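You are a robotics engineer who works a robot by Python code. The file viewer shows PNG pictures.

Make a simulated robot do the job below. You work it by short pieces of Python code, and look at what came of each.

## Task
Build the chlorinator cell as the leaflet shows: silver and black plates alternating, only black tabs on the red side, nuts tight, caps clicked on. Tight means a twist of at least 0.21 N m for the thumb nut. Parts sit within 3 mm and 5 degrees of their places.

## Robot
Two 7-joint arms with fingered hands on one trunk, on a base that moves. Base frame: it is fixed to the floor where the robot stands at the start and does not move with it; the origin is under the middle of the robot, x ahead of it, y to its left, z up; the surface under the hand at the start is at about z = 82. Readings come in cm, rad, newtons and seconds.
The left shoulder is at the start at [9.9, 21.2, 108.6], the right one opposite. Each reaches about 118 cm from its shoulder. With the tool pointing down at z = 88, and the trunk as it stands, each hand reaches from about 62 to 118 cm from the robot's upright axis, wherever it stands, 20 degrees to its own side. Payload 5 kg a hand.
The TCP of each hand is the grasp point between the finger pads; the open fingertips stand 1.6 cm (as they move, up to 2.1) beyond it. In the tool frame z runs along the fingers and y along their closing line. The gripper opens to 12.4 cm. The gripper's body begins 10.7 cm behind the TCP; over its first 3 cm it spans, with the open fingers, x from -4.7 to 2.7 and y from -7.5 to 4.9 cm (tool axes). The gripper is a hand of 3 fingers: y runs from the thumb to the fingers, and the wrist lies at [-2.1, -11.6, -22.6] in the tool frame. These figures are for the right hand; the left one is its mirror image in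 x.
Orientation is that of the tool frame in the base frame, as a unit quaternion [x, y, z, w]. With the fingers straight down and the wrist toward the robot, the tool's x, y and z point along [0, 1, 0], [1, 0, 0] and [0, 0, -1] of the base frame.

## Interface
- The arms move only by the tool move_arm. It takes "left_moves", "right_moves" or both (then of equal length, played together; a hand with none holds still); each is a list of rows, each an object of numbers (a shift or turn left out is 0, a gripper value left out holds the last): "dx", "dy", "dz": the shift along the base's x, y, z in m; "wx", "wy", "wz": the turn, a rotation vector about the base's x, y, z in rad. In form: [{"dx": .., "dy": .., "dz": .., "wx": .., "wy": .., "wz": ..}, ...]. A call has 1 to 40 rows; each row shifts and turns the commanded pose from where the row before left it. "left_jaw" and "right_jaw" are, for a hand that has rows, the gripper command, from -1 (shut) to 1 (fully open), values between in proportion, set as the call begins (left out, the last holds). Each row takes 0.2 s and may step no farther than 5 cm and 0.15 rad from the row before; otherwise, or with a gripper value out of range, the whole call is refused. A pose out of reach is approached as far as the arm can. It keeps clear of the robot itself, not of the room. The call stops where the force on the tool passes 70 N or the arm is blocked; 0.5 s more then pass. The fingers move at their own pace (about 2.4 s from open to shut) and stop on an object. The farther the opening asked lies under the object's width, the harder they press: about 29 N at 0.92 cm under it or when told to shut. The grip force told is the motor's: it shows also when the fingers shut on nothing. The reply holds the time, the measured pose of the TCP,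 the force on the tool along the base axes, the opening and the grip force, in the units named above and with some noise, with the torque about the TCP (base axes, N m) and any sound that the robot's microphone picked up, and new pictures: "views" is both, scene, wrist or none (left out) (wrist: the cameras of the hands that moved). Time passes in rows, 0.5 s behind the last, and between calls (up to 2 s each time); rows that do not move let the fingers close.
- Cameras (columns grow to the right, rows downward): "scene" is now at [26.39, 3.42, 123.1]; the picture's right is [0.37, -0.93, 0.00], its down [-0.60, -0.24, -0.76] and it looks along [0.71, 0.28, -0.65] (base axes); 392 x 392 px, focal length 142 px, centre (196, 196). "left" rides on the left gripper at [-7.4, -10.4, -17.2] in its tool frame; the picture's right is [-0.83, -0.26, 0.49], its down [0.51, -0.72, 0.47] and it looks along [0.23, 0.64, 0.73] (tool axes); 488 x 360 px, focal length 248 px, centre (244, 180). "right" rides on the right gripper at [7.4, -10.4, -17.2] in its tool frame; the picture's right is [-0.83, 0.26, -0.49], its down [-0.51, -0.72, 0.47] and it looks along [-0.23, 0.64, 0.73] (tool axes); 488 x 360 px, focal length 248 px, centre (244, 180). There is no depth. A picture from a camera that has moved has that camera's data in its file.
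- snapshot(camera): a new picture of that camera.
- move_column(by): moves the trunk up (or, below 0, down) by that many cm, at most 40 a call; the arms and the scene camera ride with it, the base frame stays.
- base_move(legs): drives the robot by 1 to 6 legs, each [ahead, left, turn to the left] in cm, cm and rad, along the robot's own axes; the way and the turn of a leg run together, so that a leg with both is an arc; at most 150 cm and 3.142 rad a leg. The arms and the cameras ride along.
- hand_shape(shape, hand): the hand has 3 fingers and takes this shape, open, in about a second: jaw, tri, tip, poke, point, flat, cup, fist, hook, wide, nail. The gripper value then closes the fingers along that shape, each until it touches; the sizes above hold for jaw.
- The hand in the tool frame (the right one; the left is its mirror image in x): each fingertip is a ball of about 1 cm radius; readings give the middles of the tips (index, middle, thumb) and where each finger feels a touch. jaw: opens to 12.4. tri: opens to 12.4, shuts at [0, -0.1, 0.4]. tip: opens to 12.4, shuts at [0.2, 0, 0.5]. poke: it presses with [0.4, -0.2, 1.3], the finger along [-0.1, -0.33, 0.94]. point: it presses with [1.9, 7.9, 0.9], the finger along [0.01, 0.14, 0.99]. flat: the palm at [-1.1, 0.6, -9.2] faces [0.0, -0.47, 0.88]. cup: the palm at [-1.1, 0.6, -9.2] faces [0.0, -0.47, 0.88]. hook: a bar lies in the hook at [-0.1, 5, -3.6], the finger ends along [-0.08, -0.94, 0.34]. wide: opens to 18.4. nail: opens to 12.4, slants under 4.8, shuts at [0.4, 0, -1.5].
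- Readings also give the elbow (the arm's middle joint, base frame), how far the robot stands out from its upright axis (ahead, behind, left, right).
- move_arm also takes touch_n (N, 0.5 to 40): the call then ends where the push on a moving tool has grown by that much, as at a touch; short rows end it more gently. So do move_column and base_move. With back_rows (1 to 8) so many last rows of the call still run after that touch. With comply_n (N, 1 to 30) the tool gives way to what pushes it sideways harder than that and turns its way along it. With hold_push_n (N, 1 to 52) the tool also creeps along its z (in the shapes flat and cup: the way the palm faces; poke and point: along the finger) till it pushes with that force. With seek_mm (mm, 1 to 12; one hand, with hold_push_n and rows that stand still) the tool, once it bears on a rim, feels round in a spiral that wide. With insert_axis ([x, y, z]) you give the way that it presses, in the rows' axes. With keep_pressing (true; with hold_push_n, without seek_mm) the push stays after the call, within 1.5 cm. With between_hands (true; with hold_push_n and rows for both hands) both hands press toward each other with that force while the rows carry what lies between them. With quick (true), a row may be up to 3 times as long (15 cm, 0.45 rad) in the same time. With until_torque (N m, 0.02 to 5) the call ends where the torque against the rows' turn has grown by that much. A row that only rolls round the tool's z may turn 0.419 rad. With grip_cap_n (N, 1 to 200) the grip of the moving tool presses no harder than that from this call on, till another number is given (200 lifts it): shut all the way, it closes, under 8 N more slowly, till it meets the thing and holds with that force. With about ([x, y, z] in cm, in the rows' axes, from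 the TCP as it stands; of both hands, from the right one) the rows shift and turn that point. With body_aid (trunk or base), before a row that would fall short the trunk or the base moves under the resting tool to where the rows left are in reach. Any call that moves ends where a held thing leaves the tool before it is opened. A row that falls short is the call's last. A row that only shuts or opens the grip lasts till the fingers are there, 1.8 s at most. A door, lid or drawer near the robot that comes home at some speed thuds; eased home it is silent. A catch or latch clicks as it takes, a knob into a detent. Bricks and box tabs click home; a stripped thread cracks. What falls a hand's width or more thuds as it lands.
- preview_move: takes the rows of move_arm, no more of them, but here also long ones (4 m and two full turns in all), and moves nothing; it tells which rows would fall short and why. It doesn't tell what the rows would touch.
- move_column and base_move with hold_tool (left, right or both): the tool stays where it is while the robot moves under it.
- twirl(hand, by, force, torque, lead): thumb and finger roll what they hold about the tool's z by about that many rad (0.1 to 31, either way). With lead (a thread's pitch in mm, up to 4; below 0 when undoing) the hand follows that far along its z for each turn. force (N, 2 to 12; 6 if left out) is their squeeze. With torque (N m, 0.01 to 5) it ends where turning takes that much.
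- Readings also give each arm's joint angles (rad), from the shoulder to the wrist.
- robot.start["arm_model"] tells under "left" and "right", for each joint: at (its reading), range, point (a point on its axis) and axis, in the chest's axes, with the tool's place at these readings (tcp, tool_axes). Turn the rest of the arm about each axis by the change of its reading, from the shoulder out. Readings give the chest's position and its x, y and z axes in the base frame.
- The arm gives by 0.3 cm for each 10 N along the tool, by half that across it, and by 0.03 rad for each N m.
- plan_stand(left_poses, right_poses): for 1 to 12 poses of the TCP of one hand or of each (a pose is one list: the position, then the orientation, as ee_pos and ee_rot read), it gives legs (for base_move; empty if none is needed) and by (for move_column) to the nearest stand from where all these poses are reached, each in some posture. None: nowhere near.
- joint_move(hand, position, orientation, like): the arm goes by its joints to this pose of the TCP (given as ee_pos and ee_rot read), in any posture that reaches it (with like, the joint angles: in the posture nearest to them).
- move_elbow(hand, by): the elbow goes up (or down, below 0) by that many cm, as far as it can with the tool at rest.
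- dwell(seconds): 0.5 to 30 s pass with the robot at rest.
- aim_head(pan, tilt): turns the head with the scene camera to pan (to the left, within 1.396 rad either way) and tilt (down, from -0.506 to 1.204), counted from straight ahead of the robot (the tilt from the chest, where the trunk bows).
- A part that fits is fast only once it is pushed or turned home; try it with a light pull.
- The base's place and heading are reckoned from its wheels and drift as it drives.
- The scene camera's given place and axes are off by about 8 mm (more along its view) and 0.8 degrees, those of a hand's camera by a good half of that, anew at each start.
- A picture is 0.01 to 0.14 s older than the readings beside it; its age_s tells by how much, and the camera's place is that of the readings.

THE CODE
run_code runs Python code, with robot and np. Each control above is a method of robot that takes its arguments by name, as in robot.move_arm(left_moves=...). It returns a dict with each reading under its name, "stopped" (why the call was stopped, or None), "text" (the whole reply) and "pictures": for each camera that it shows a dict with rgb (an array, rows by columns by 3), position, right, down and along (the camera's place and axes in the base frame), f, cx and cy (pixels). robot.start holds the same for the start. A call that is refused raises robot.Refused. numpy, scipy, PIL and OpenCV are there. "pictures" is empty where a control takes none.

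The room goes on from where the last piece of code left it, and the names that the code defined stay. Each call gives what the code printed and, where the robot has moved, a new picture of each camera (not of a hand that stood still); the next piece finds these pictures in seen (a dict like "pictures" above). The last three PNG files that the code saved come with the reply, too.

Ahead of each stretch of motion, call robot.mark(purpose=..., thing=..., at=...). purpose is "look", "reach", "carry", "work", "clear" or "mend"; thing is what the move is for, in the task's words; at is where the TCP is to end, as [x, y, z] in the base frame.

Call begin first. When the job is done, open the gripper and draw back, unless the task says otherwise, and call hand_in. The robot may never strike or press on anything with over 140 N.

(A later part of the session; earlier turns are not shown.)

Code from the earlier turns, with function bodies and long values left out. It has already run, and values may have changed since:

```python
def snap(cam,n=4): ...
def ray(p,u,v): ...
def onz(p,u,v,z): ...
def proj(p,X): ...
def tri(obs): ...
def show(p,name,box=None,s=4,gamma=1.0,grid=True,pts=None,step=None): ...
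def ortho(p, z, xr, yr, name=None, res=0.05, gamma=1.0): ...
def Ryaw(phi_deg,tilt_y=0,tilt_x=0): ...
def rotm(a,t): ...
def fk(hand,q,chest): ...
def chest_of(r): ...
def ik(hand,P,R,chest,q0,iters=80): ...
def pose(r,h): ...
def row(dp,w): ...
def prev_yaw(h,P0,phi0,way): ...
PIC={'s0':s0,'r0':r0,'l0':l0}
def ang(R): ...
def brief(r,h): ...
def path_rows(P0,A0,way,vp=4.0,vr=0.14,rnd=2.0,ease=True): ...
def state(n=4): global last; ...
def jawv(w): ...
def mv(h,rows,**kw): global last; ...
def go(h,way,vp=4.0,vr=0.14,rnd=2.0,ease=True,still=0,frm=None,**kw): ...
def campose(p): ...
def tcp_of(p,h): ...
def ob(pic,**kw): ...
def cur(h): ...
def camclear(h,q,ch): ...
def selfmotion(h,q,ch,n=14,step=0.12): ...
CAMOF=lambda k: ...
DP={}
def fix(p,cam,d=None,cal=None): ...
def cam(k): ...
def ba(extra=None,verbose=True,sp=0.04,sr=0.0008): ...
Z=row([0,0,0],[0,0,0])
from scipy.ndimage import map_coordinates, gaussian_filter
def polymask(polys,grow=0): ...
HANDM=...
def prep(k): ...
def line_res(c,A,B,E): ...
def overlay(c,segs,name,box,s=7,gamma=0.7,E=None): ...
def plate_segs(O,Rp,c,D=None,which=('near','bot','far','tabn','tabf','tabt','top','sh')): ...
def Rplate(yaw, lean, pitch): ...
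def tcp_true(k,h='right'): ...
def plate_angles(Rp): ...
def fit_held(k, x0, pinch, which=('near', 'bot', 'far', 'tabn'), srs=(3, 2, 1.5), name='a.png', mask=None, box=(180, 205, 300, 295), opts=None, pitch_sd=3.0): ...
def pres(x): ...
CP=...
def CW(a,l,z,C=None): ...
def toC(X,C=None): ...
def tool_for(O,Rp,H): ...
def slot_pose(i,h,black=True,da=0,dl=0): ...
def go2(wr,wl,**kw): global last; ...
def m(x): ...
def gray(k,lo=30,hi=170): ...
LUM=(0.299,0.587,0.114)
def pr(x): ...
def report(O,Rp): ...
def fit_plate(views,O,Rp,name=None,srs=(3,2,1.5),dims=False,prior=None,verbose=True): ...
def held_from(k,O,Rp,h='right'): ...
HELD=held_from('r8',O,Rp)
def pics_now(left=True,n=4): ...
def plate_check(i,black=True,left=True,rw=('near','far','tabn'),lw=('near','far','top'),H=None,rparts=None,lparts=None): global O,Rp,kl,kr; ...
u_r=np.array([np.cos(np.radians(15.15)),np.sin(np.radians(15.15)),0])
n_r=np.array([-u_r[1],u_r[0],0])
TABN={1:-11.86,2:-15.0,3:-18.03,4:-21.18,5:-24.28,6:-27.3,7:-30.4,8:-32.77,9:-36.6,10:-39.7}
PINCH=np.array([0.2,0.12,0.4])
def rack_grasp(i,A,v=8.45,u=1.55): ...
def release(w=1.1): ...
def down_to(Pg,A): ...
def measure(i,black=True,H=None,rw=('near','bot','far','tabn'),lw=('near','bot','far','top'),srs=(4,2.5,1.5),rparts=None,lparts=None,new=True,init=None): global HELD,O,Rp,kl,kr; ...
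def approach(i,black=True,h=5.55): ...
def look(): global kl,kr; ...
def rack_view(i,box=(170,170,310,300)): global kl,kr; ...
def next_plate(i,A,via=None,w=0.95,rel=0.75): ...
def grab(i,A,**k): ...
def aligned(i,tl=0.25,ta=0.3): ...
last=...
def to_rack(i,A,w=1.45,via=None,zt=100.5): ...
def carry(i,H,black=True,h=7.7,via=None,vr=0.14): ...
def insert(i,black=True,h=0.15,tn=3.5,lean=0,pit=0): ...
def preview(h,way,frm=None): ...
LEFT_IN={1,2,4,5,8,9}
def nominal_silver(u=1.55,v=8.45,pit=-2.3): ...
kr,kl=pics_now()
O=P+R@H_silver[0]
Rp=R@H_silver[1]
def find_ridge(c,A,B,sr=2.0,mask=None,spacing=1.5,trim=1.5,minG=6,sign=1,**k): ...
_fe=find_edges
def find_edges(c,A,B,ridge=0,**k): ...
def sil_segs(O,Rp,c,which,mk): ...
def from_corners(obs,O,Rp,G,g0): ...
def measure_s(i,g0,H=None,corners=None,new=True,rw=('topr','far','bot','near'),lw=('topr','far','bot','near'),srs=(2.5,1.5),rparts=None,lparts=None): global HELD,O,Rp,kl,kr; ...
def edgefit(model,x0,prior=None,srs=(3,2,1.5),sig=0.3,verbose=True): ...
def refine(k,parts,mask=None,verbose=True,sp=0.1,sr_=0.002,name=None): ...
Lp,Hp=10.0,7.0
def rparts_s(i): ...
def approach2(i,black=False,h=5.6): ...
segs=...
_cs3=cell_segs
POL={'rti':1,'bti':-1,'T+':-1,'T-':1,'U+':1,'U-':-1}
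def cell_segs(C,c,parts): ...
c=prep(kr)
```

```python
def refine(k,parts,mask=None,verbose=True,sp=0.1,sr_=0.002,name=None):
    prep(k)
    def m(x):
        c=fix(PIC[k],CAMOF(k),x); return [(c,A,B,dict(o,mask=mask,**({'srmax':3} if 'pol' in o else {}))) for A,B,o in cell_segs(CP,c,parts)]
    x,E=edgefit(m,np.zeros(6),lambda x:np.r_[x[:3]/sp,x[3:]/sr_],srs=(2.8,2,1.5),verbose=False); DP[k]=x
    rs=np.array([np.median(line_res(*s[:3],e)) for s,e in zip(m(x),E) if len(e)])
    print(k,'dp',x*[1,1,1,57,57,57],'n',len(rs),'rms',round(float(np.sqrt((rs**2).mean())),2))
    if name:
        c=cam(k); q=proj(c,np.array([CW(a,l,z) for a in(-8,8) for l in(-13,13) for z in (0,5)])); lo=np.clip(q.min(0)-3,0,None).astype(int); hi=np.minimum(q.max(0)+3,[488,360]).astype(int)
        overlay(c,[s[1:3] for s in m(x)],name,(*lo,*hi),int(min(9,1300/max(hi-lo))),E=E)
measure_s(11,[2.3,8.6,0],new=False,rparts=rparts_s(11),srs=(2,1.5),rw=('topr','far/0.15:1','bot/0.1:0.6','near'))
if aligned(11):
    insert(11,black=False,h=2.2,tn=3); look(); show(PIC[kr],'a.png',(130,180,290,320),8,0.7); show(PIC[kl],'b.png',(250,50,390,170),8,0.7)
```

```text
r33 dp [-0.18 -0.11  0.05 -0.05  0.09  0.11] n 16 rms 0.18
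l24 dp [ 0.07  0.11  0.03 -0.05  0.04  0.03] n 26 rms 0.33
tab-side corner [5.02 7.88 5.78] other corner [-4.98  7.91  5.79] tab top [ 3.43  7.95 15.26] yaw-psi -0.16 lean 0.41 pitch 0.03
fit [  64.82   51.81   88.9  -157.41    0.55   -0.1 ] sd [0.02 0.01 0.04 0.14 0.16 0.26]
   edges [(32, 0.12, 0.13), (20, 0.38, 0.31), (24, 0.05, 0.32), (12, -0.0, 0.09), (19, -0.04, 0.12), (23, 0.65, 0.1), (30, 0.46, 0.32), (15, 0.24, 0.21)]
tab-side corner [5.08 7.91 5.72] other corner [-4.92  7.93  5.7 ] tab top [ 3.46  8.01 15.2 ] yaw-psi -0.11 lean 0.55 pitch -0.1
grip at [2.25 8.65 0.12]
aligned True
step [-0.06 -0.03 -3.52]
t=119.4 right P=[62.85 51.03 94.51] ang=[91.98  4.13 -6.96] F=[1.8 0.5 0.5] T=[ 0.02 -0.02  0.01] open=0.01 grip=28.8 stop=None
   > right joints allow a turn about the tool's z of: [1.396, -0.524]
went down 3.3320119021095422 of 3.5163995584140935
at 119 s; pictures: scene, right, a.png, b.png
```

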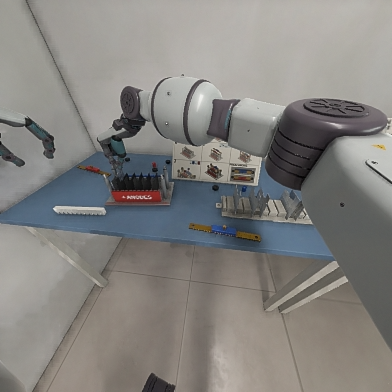

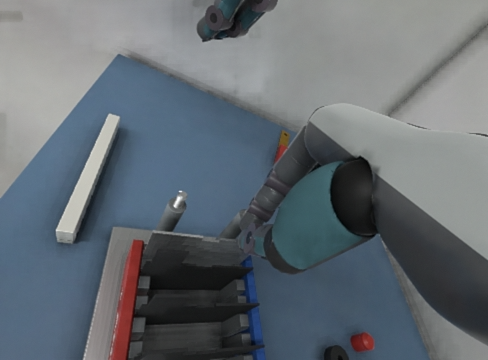

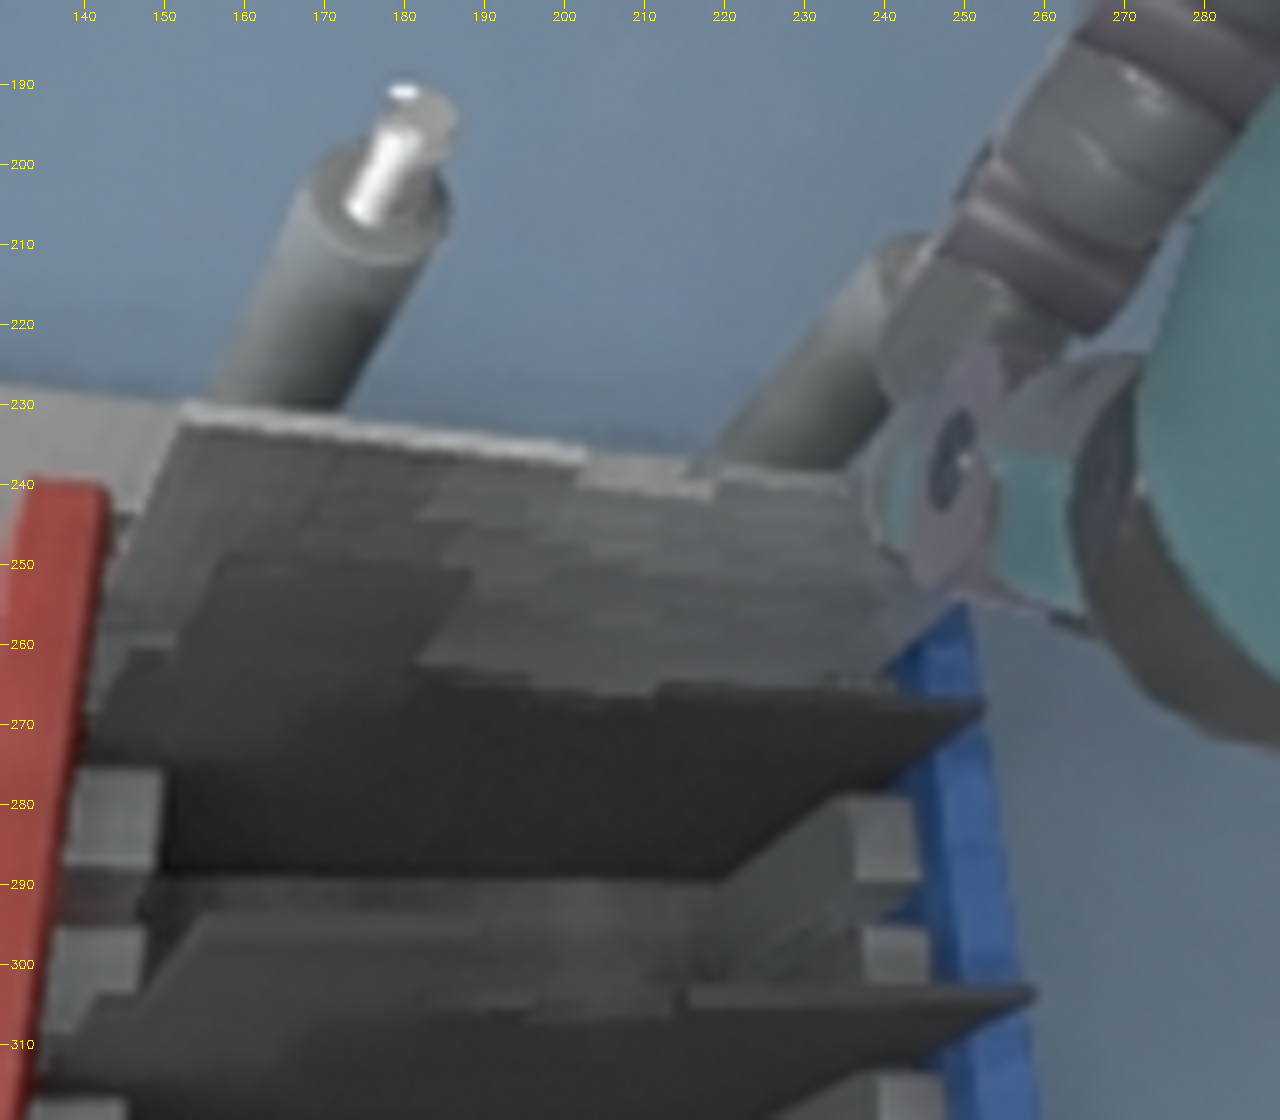

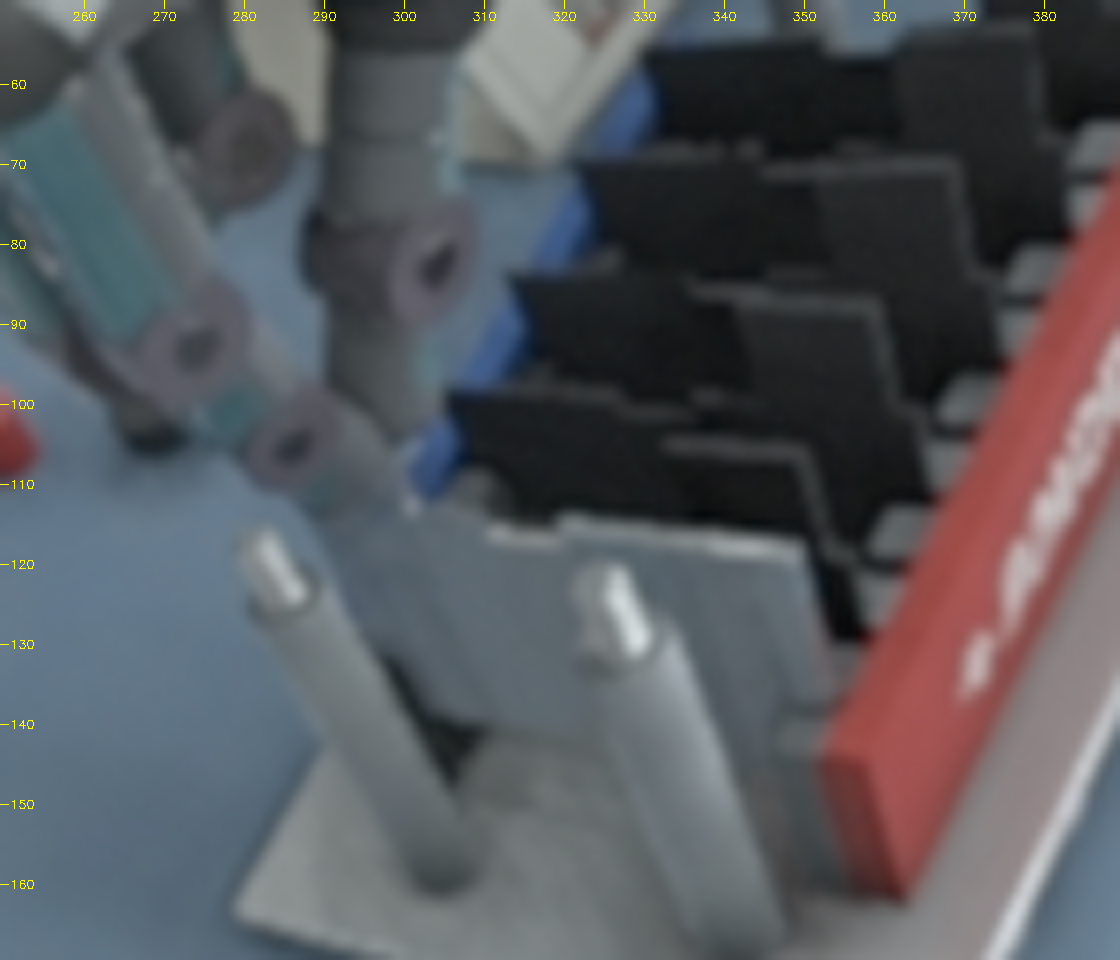

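```python
refine(kr,rparts_s(11),HANDM); refine(kl,['rti','rbo','rLv','rRv','rRt','rLt','bLL','bR','bF']+[f'T{s}/{j}:{j}' for j in range(1,10,2) for s in '+-'])
P,R=tcp_true(kr); c=cam(kl)
for nm,uv in (('DIP',(286,105.5)),('PIP',(274,93)),('thumb',(304,82))):
    d=R.T@ray(c,*uv); o=R.T@(c['position']-P)
    for xx in (1.1,1.4): X=o+d*(xx-o[0])/d[0]; print(nm,X,toC(P+R@X))
print('thumb',tri([(cam(kr),247.7,236.7),(c,304,82)]))
# posts
ob('rposts',pNR=(221,298),pFR=(277.5,306.3),pFL=(259,158.8),sNR=(211,302),sFR=(266.5,309.5))
for nm,obs in (('pNR',[('rposts',221,298),('r29',269.7,275.5),('l23',388.3,6)]),('pFR',[('rposts',277.5,306.3),('r29',333,290.7),('l0',430.3,85.5)]),('pNL',[('r33',170,214.3),(kr,182.2,195.3),('l24',324.5,121.7),('r8',222.2,216.8)]),('pFL',[('r33',236.3,224),('l24',281.3,117),('rposts',259,158.8)])):
    X,e=tri([(cam(k),u,v) for k,u,v in obs]); print(nm,toC(X),e)
for nm,obs in (('sNL',[('r33',165.8,223.3),(kr,176.7,204.5),('l24',328,128.5)]),('sFL',[('r33',229.6,231.5),('l24',285,122.5)])):
    X,e=tri([(cam(k),u,v) for k,u,v in obs]); print(nm,toC(X),e)
```

```text
r34 dp [-0.13  0.03 -0.11 -0.02  0.16  0.06] n 16 rms 0.23
l25 dp [ 0.06  0.11  0.05 -0.06  0.05  0.05] n 24 rms 0.3
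DIP [ 1.1   1.67 -1.18] [ 2.45  9.67 12.72]
DIP [ 1.4   1.8  -1.39] [ 2.23  9.87 12.97]
PIP [ 1.1   2.57 -3.93] [ 2.85 10.12 15.55]
PIP [ 1.4   2.69 -4.12] [ 2.62 10.32 15.77]
thumb [ 1.1  -2.02 -2.38] [ 1.16  6.1  13.46]
thumb [ 1.4  -1.84 -2.58] [ 0.95  6.34 13.7 ]
thumb (array([61.7 , 48.67, 96.73]), [array([ 0.9, -0.3]), array([0.5, 0.2])])
pNR [ -3.4  -10.63  11.32] [array([-0.2, -0.1]), array([-1. ,  0.1]), array([-0.6, -0.3])]
pFR [  3.4  -10.65  11.31] [array([-0.2, -0.3]), array([0.1, 0.4]), array([-0.1, -0.1])]
pNL [-3.41 10.56 11.31] [array([0. , 0.3]), array([ 0. , -1.1]), array([0.3, 0.1]), array([0.2, 0.6])]
pFL [ 3.41 10.58 11.2 ] [array([0.1, 0.3]), array([0.2, 0.2]), array([ 0.2, -0.2])]
sNL [-3.43 10.46  9.84] [array([-0.1, -0.1]), array([0.2, 0.1]), array([0.1, 0. ])]
sFL [ 3.36 10.47  9.83] [array([ 0.8, -0.3]), array([0.6, 0.2])]
at 119 s; pictures: none, as the robot has not moved
```

```python
lx=CW(0,1,0)-CW(0,0,0); axv=CW(1,0,0)-CW(0,0,0)
robot.mark(purpose='clear',thing='silver plate',at=[float(v) for v in P+[0,0,5]])
r=mv('right',[row(-0.3*lx,[0,0,0]),Z],jaw=jawv(0.34)); print(r['right_fingertips'])
look(); show(PIC[kr],'a.png',(130,180,290,320),8,0.7); show(PIC[kl],'b.png',(250,50,390,170),8,0.7)
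```

```text
t=120.3 right P=[62.91 50.71 94.49] ang=[91.86  4.14 -6.96] F=[-0.7  0.7 -0.2] T=[0.03 0.01 0.02] open=0.35 grip=0.1 stop=None
   > right joints allow a turn about the tool's z of: [1.396, -0.524]
[[0.34, 0.83, 0.56], [-1.18, -0.2, -7.12], [-0.13, -1.07, 0.28]]
at 120 s; pictures: scene, right, a.png, b.png
```

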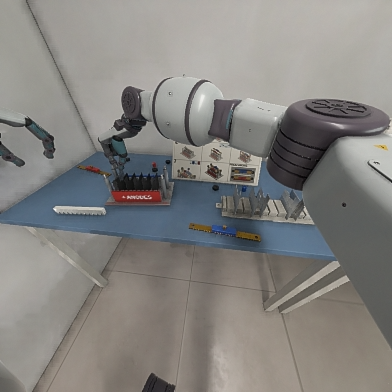

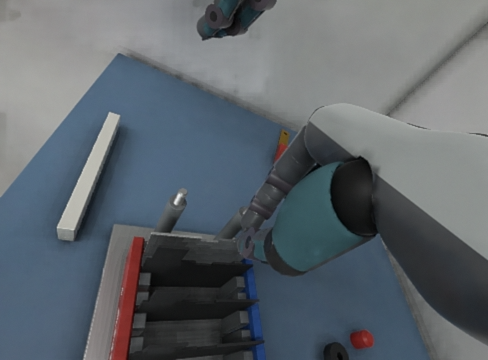

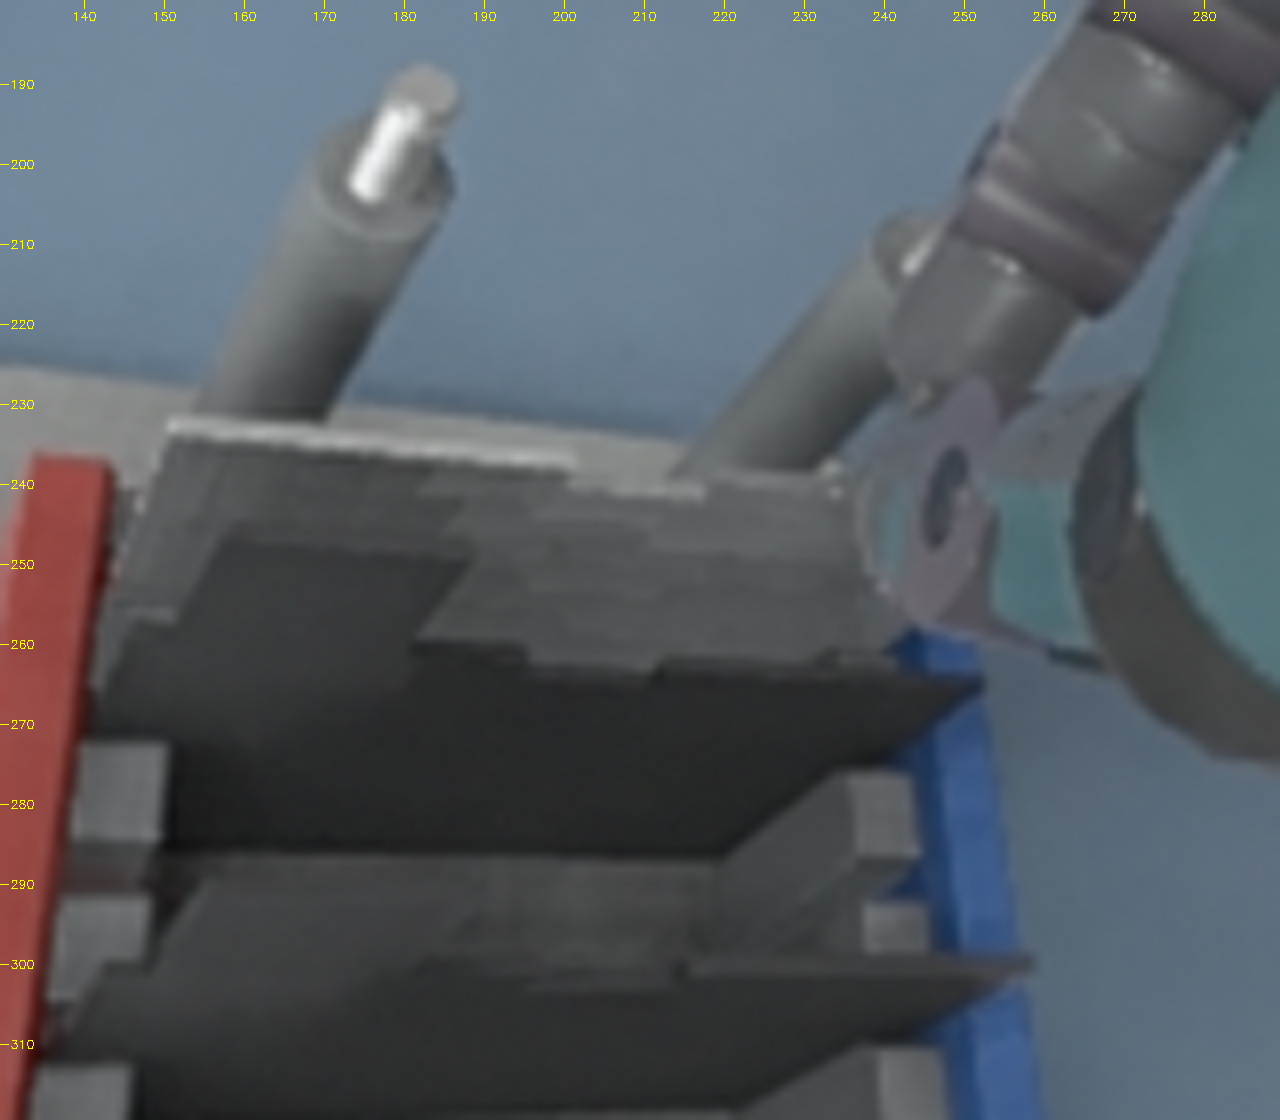

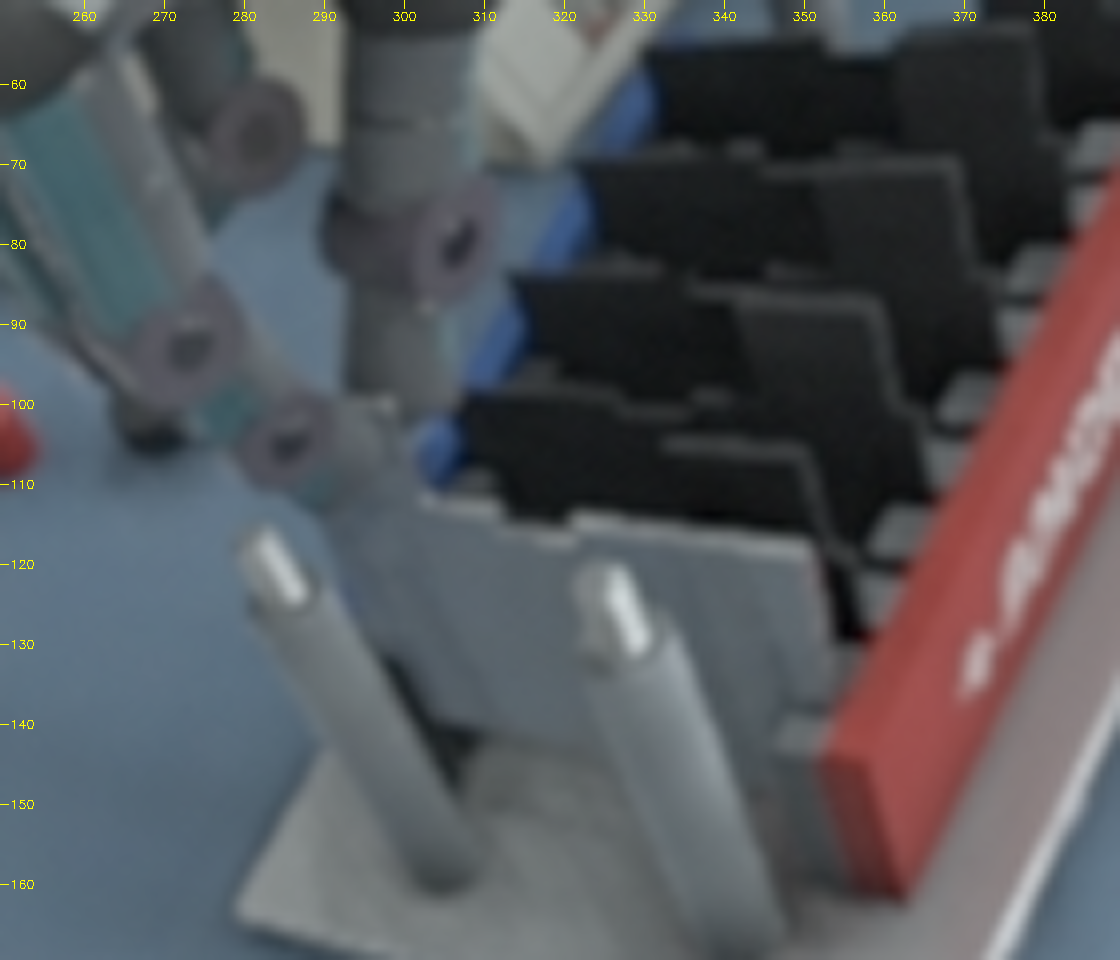

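```python
r=mv('right',[row(0.1*lx+[0,0,0.1],[0,0,0]),Z,Z],jaw=jawv(0.85)); print(r['right_fingertips'])
look(); show(PIC[kr],'a.png',(130,180,290,320),8,0.7); show(PIC[kl],'b.png',(250,50,390,170),8,0.7)
```

```text
t=121.4 right P=[62.98 50.9  94.57] ang=[91.86  4.14 -6.96] F=[ 0.1 -0.1 -0.2] T=[-0.03 -0.02  0.01] open=0.65 grip=0.0 stop=None
   > right joints allow a turn about the tool's z of: [1.396, -0.524]
[[0.3, 1.35, 0.63], [-1.17, -0.47, -6.11], [-0.03, -1.5, 0.46]]
at 121 s; pictures: scene, right, a.png, b.png
```

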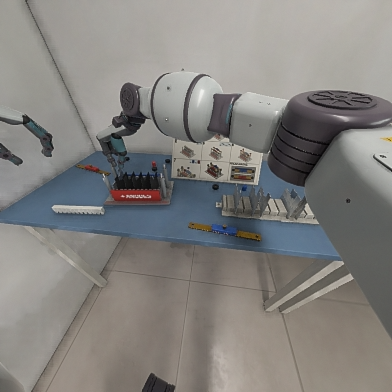

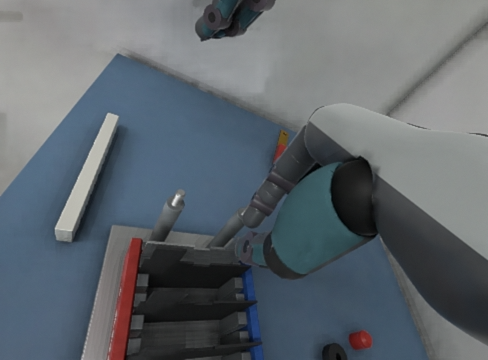

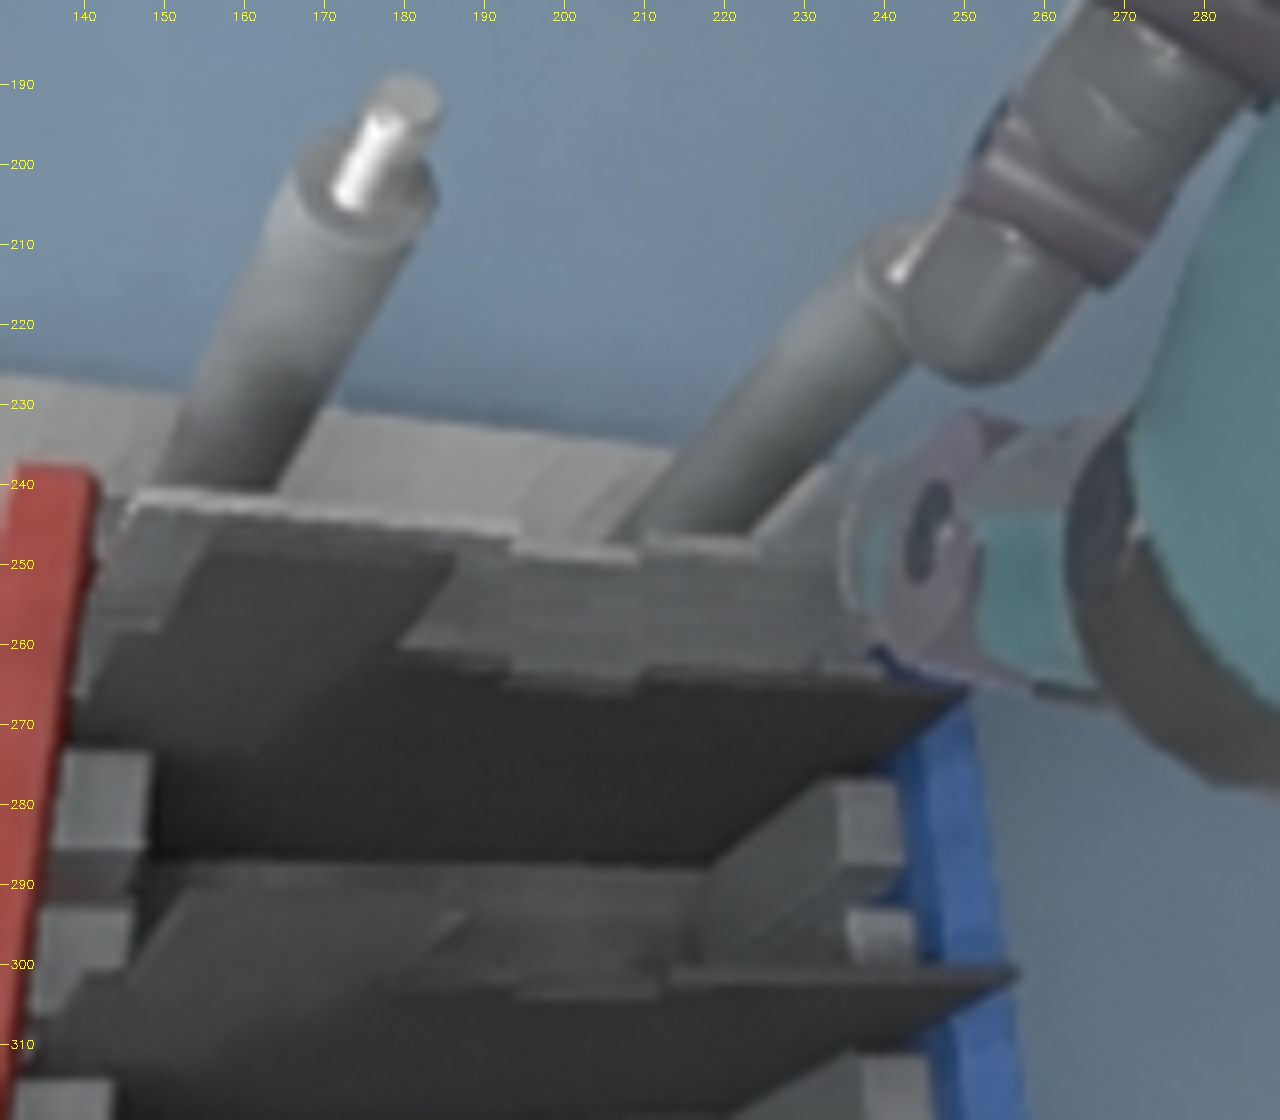

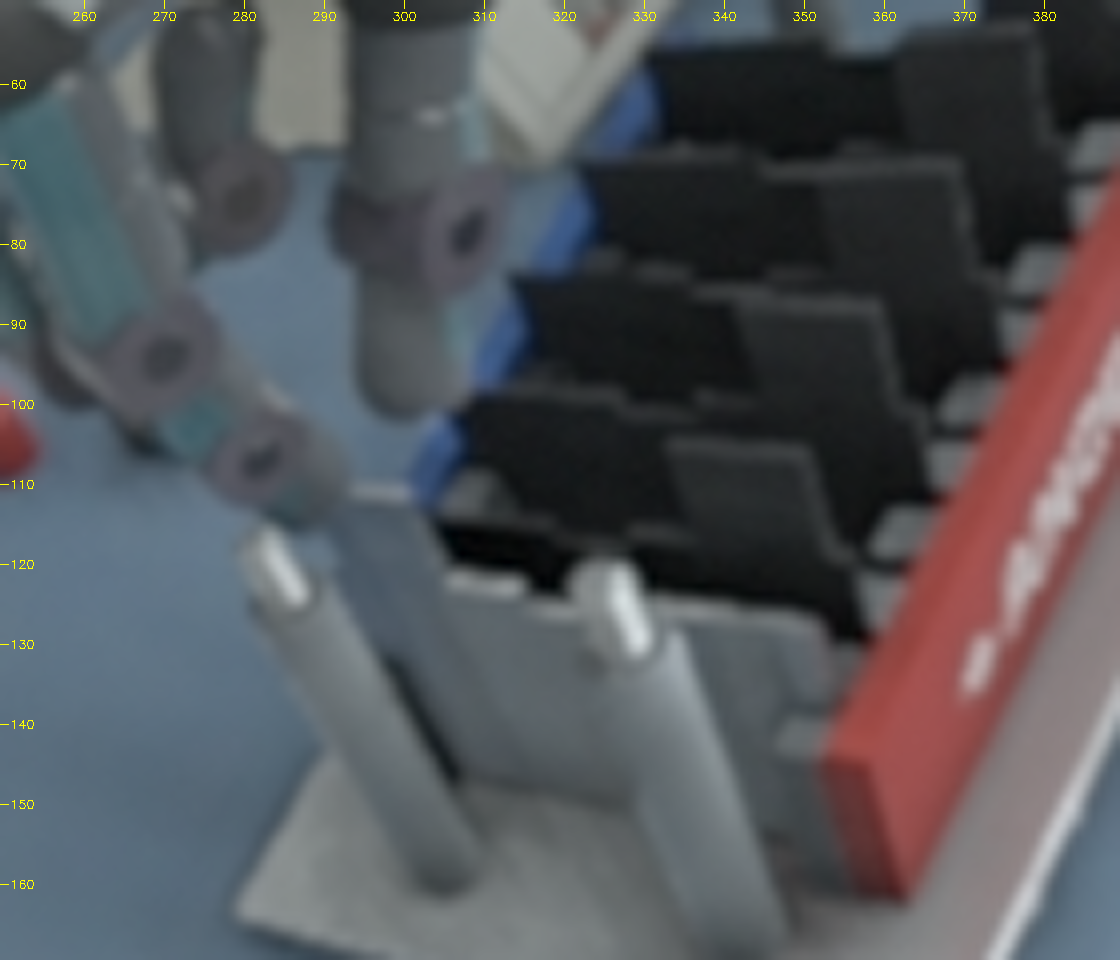

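```python
def rack_view(i,box=(170,170,310,300)):
    global kr,kl
    kr,kl=pics_now(n=3); c=cam(kr); segs=[]
    for j in (i-1,i,i+1):
        if j in LEFT_IN:
            A=u_r*64.26+n_r*TABN[j]+[0,0,92.45]; segs.append((A,A+u_r*2.44,(0,255,0) if j==i else (255,255,0)))
    overlay(c,segs,'a.png',box,7); show(PIC[kl],'b.png',(270,20,440,190),6,0.7); return c
A_silver=np.array([-87.0,0,-4.0])
Pg=to_rack(2,A_silver,w=0.95); print(last['right_joint angles']); c=rack_view(2)
```

```text
t=127.3 right P=[66.7   2.88 95.07] ang=[-87.01   0.25  -3.79] F=[0.1 0.6 0.4] T=[0.   0.03 0.02] open=0.85 grip=0.1 stop=None
   > right joints allow a turn about the tool's z of: [0.349, -5.76]
[2.704, 0.145, -1.976, 1.71, 1.876, -1.909, 2.896]
at 127 s; pictures: scene, right, a.png, b.png
```

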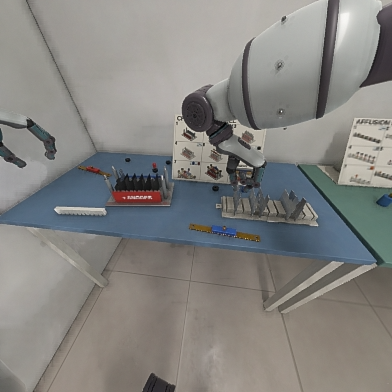

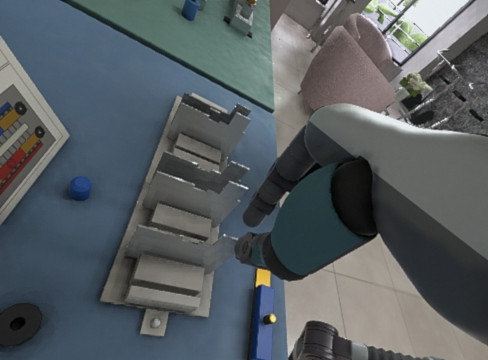

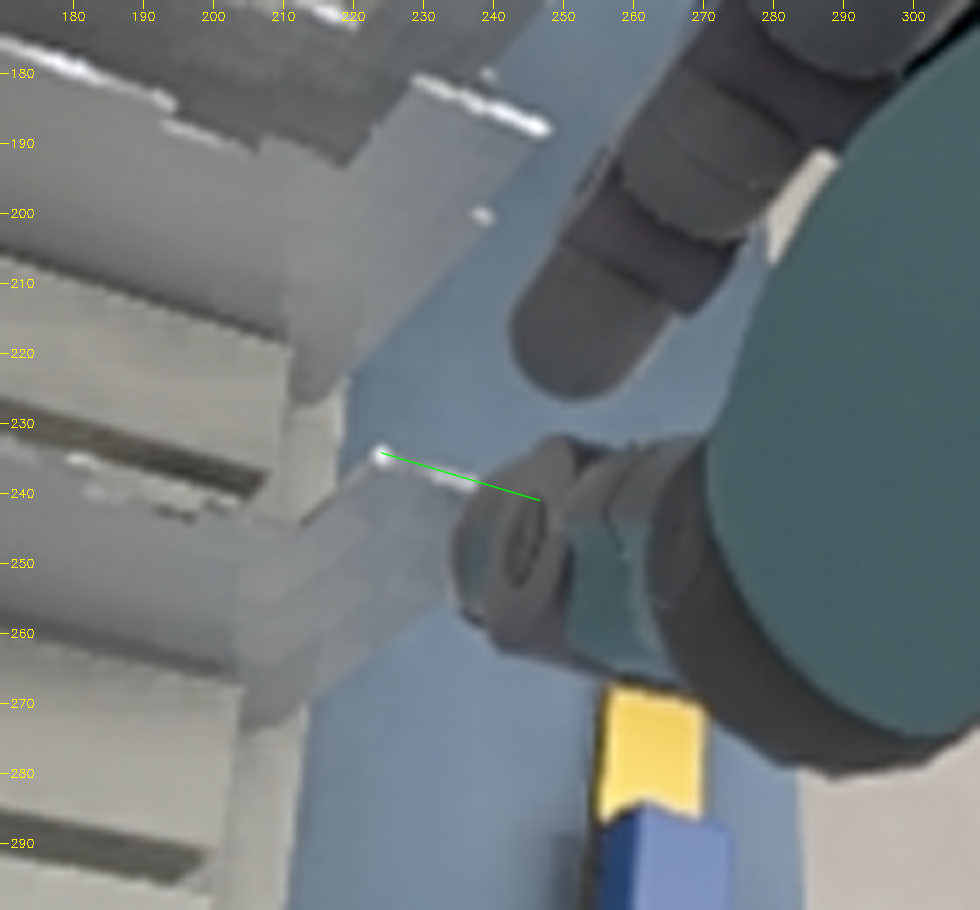

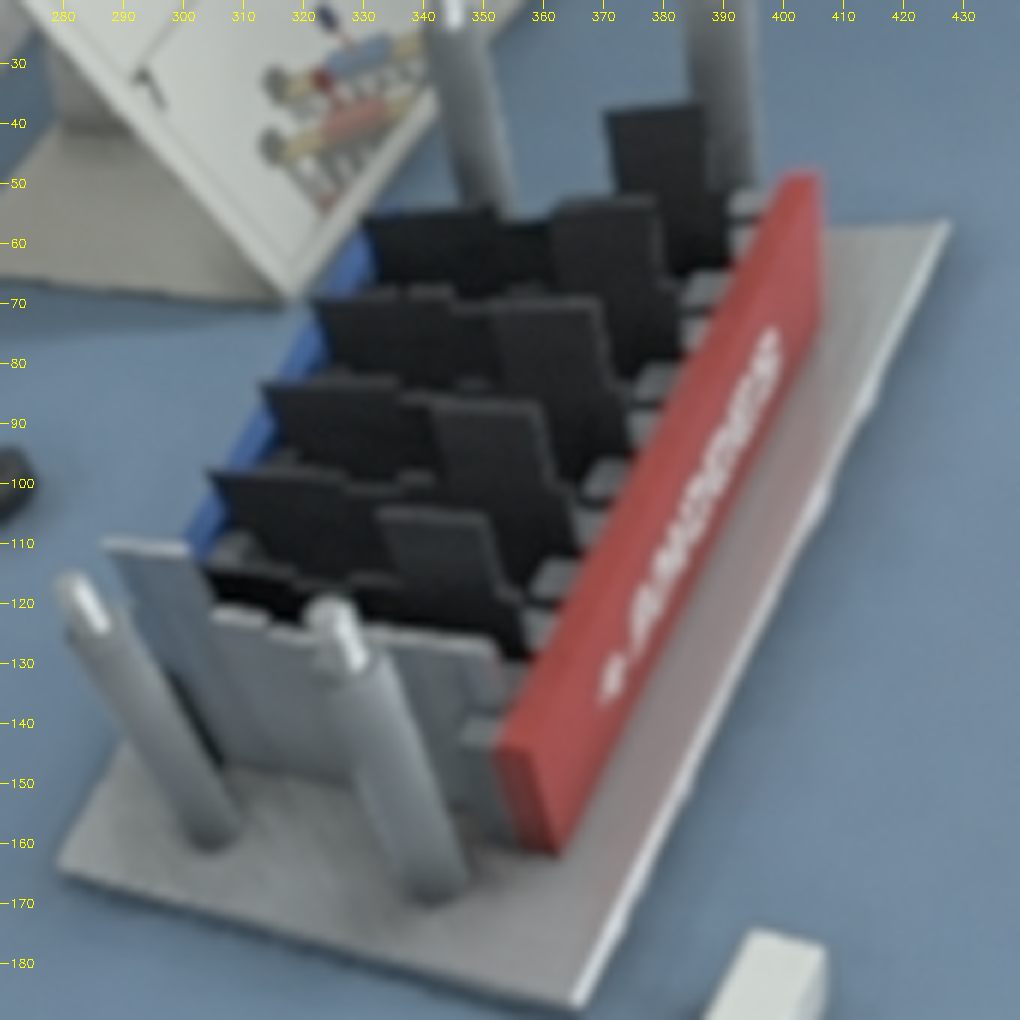

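```python
def nominal_silver(u=1.55,v=8.45,pit=-3,dy=18,tx=-8.0):
    R=Ryaw(CP['psi']+90-dy,0,tx); Rp=Rplate(CP['psi']+180,0,pit); O=R@PINCH-Rp@[u,v,0.08]
    return (R.T@O,R.T@Rp)
def coarse(H,g0):
    # search the three angles about the pinch for the best match of the bright top edge in both cameras
    P,R=tcp_true(kr); G=P+R@PINCH; a0=plate_angles(R@H[1]); best=[]
    cs=[cam(kr),cam(kl)]; Ys=[]
    for c in cs:
        Y=np.asarray(c['rgb'])@LUM; Ys.append((np.clip(gaussian_filter(Y,0.8)-gaussian_filter(Y,3),0,25),np.clip(np.hypot(*np.gradient(gaussian_filter(Y,1.0))),0,8)))
    top=np.array([[u,Hp,0] for u in np.linspace(6,9.9,14)]); out=np.array([[u,0,0] for u in np.linspace(0.5,9.5,14)]+[[Lp,v,0] for v in np.linspace(0.5,6.5,10)])
    for dy in np.arange(-9,9.1,0.75):
        for dl in np.arange(-5,5.1,0.75):
            for dp in np.arange(-6,6.1,1.0):
                Rq=Rplate(*(a0+[dy,dl,dp])); Oq=G-Rq@g0; s=0
                for c,(Yr,Yg) in zip(cs,Ys):
                    q=proj(c,Oq+top@Rq.T); s+=map_coordinates(Yr,[q[:,1],q[:,0]],order=1).mean()/12
                    q=proj(c,Oq+out@Rq.T); s+=map_coordinates(Yg,[q[:,1],q[:,0]],order=1).mean()/5
                best.append((s-0.002*(dy*dy/4+dl*dl+dp*dp),dy,dl,dp))
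    s,dy,dl,dp=max(best); print('coarse',round(s,2),dy,dl,dp); Rq=Rplate(*(a0+[dy,dl,dp])); return held_from(kr,G-Rq@g0,Rq)
def lparts_s(i): return ['rti','rbo','rLv','rRv','rRt','rLt','bLL','bR','bF']+[f'T{s}/{j}:{j}' for j in range(1,i+1,2) for s in '+-']
def fetch_silver(k,i,u=1.6,v=8.55):
    global kr,kl
    if not grab(k,A_silver,u=u,v=v): return
    P,R=cur('right'); G=P+R@PINCH; g0=np.array([G@u_r-63.9,G[2]-82.97,0.1]); print('grip',g0)
    H=nominal_silver(g0[0],g0[1]); carry(i,H,black=False,h=10.6)
    kr,kl=pics_now(n=5); refine(kr,rparts_s(i),HANDM); refine(kl,lparts_s(i))
    H=coarse(H,g0); measure_s(i,g0,H=H,new=False,rparts=rparts_s(i),lparts=lparts_s(i),srs=(3,2,1.5)); return g0
g0=fetch_silver(2,9)
```

```text
t=128.9 right P=[66.88  2.63 91.87] ang=[-87.01   0.25  -3.79] F=[-0.1 -0.8 -0.1] T=[0.   0.   0.01] open=0.85 grip=0.1 stop=None
   > right joints allow a turn about the tool's z of: [0.524, -5.76]
miss [ 0.16 -0.25 -0.06] [-0.03  0.23  0.04]
t=129.8 right P=[66.88  2.65 91.92] ang=[-87.01   0.25  -3.79] F=[ 0.1 -0.3 -0.3] T=[ 0.02  0.01 -0.01] open=0.0 grip=29.1 stop=None
   > right joints allow a turn about the tool's z of: [0.524, -5.76]
[[0.39, 0.7, 0.49], [-1.12, -0.4, -5.99], [-0.03, -1.0, 0.26]]
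grip [1.6  8.67 0.1 ]
t=136.8 right P=[ 64.74  48.19 102.62] ang=[94.53  2.59 -7.1 ] F=[ 1.  -0.1 -1.8] T=[ 0.04 -0.01  0.01] open=0.0 grip=29.5 stop=None
   > right joints allow a turn about the tool's z of: [1.396, -0.524]
r38 dp [-0.03  0.02  0.05  0.02  0.07  0.15] n 18 rms 0.23
l29 dp [ 0.06  0.11  0.06 -0.05  0.06  0.03] n 24 rms 0.3
coarse 5.77 -3.75 1.0 1.0
r38 dp [-0.03  0.02  0.05  0.02  0.07  0.15] n 18 rms 0.23
l29 dp [ 0.06  0.11  0.06 -0.05  0.06  0.03] n 24 rms 0.3
tab-side corner [ 4.76  4.59 10.38] other corner [-5.22  5.25 10.52] tab top [ 3.3   4.84 19.88] yaw-psi -3.81 lean 0.96 pitch 0.78
fit [  65.96   48.73   93.71 -161.13    0.44   -0.3 ] sd [0.01 0.01 0.03 0.1  0.12 0.19]
   edges [(31, 0.19, 0.23), (21, 0.04, 0.33), (62, -0.05, 0.12), (14, 0.08, 0.06), (18, -0.11, 0.32), (30, 0.22, 0.1), (29, 0.53, 0.16), (14, -0.03, 0.22)]
tab-side corner [ 4.95  4.63 10.53] other corner [-5.03  5.3  10.48] tab top [ 3.31  4.82 20.  ] yaw-psi -3.82 lean 0.44 pitch -0.3
grip at [1.63 8.55 0.12]
at 137 s; pictures: scene, right, a.png, b.png
```

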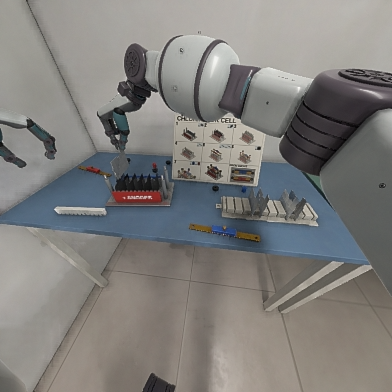

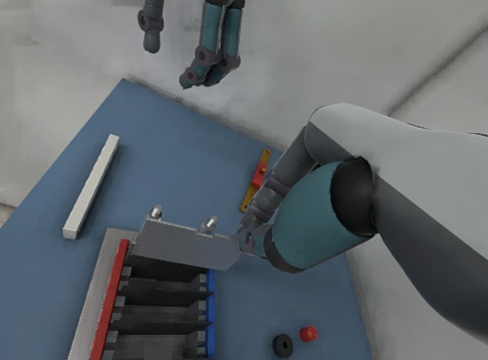

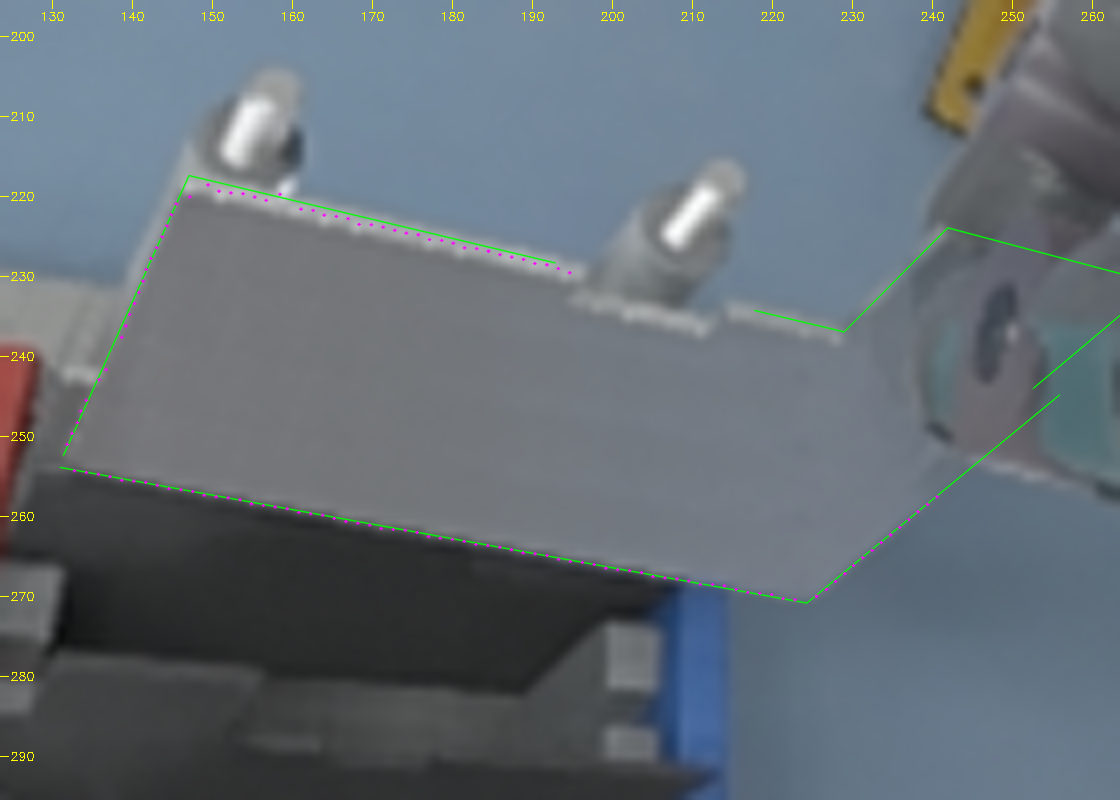

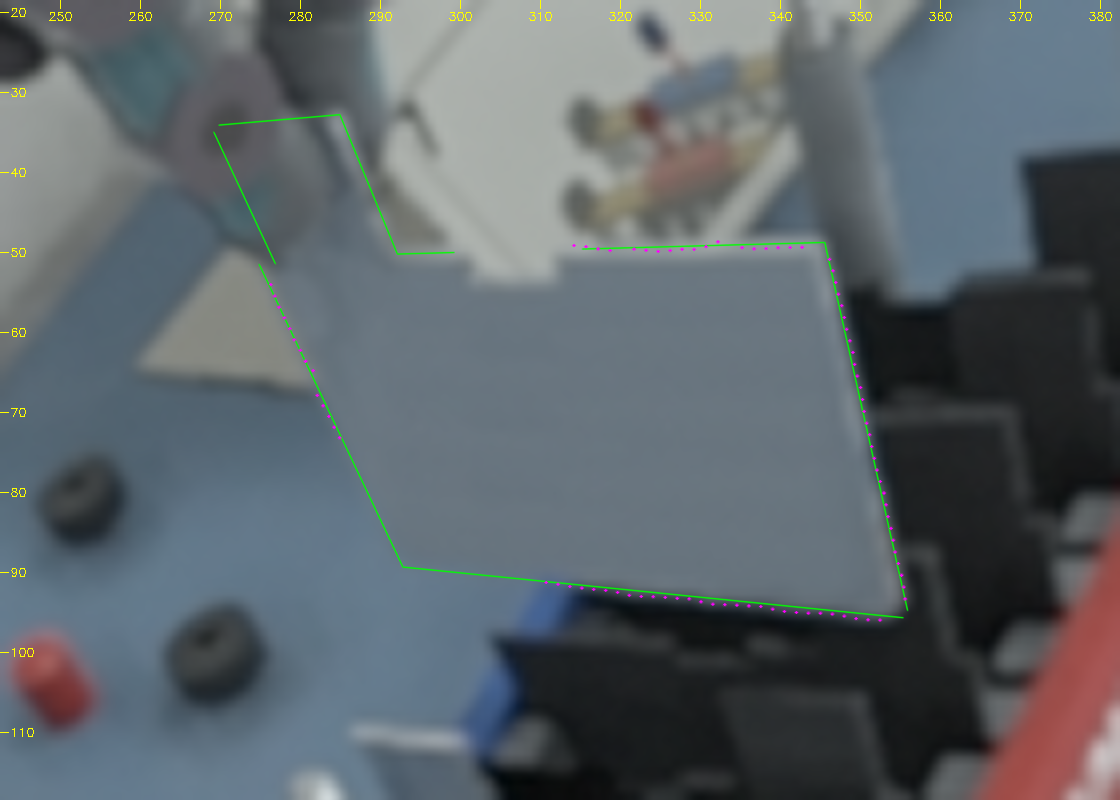

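```python
def check_s(i,rw=('topr','far/0.3:1','near'),lw=('topr','far/0.2:1','near/0.3:1')):
    global O,Rp,kr,kl,HELD
    kr,kl=pics_now(n=5); refine(kr,rparts_s(i),HANDM); refine(kl,lparts_s(i))
    P,R=tcp_true(kr); O=P+R@HELD[0]; Rp=R@HELD[1]; report(O,Rp); x0=np.r_[O,plate_angles(Rp)]
    cs=[(prep(kr),rw,HANDM),(prep(kl),lw,None)]
    m=lambda x:[s for c,w,mk in cs for s in sil_segs(x[:3],Rplate(*x[3:]),c,w,mk)]
    x,E=edgefit(m,x0,lambda x:np.r_[(x[:3]-x0[:3])/0.04,(x[3:]-x0[3:])/0.25],srs=(2,1.5))
    O,Rp=x[:3],Rplate(*x[3:]); M=m(x); report(O,Rp); HELD=held_from(kr,O,Rp)
    for (c,wh,mk),nm in zip(cs,('a.png','b.png')):
        sel=[j for j,s in enumerate(M) if s[0] is c]; q=proj(c,O+Rp@[5,4,0]).astype(int)
        overlay(c,plate_segs(O,Rp,c),nm,(q[0]-70,q[1]-50,q[0]+70,q[1]+50),7,E=[E[j] for j in sel])
def look_s():
    global kr,kl
    kr,kl=pics_now(n=3); show(PIC[kr],'b.png',(130,180,290,320),7,0.7); show(PIC[kl],'c.png',(270,10,420,170),7,0.7)
approach2(9); check_s(9)
if aligned(9): insert(9,black=False,h=0.2,tn=3); look_s()
```

```text
step [ 0.09  0.03 -4.92] [ 3.84  0.4  -0.35]
t=138.7 right P=[64.69 48.28 97.85] ang=[98.47  3.02 -7.47] F=[ 0.2  0.6 -1.3] T=[ 0.01 -0.05  0.03] open=0.0 grip=29.1 stop=None
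   > right joints allow a turn about the tool's z of: [1.745, -0.524]
r39 dp [-0.18 -0.03  0.02  0.05  0.16  0.13] n 18 rms 0.25
l30 dp [ 0.04  0.1   0.06 -0.02  0.03  0.04] n 23 rms 0.32
tab-side corner [4.94 4.87 5.58] other corner [-5.06  4.87  5.61] tab top [ 3.37  4.84 15.06] yaw-psi 0.03 lean -0.18 pitch 0.17
fit [  65.79   48.91   88.8  -157.03   -0.05    0.23] sd [0.01 0.02 0.02 0.13 0.19 0.16]
   edges [(32, 0.06, 0.1), (13, 0.59, 0.59), (13, 0.04, 0.13), (19, 0.07, 0.06), (20, 0.4, 0.17), (8, -0.1, 0.24)]
tab-side corner [4.85 4.86 5.62] other corner [-5.15  4.81  5.66] tab top [ 3.29  4.85 15.11] yaw-psi 0.28 lean -0.05 pitch 0.23
aligned True
step [ 0.12 -0.   -5.43]
t=142.2 right P=[64.95 48.4  92.34] ang=[98.47  3.02 -7.47] F=[-0.2 -1.1 -0.8] T=[ 0.   -0.03 -0.03] open=0.0 grip=28.5 stop=None
   > right joints allow a turn about the tool's z of: [1.745, -0.524]
went down 5.44754629838134 of 5.425001464717127
at 142 s; pictures: scene, right, a.png, b.png, c.png
```

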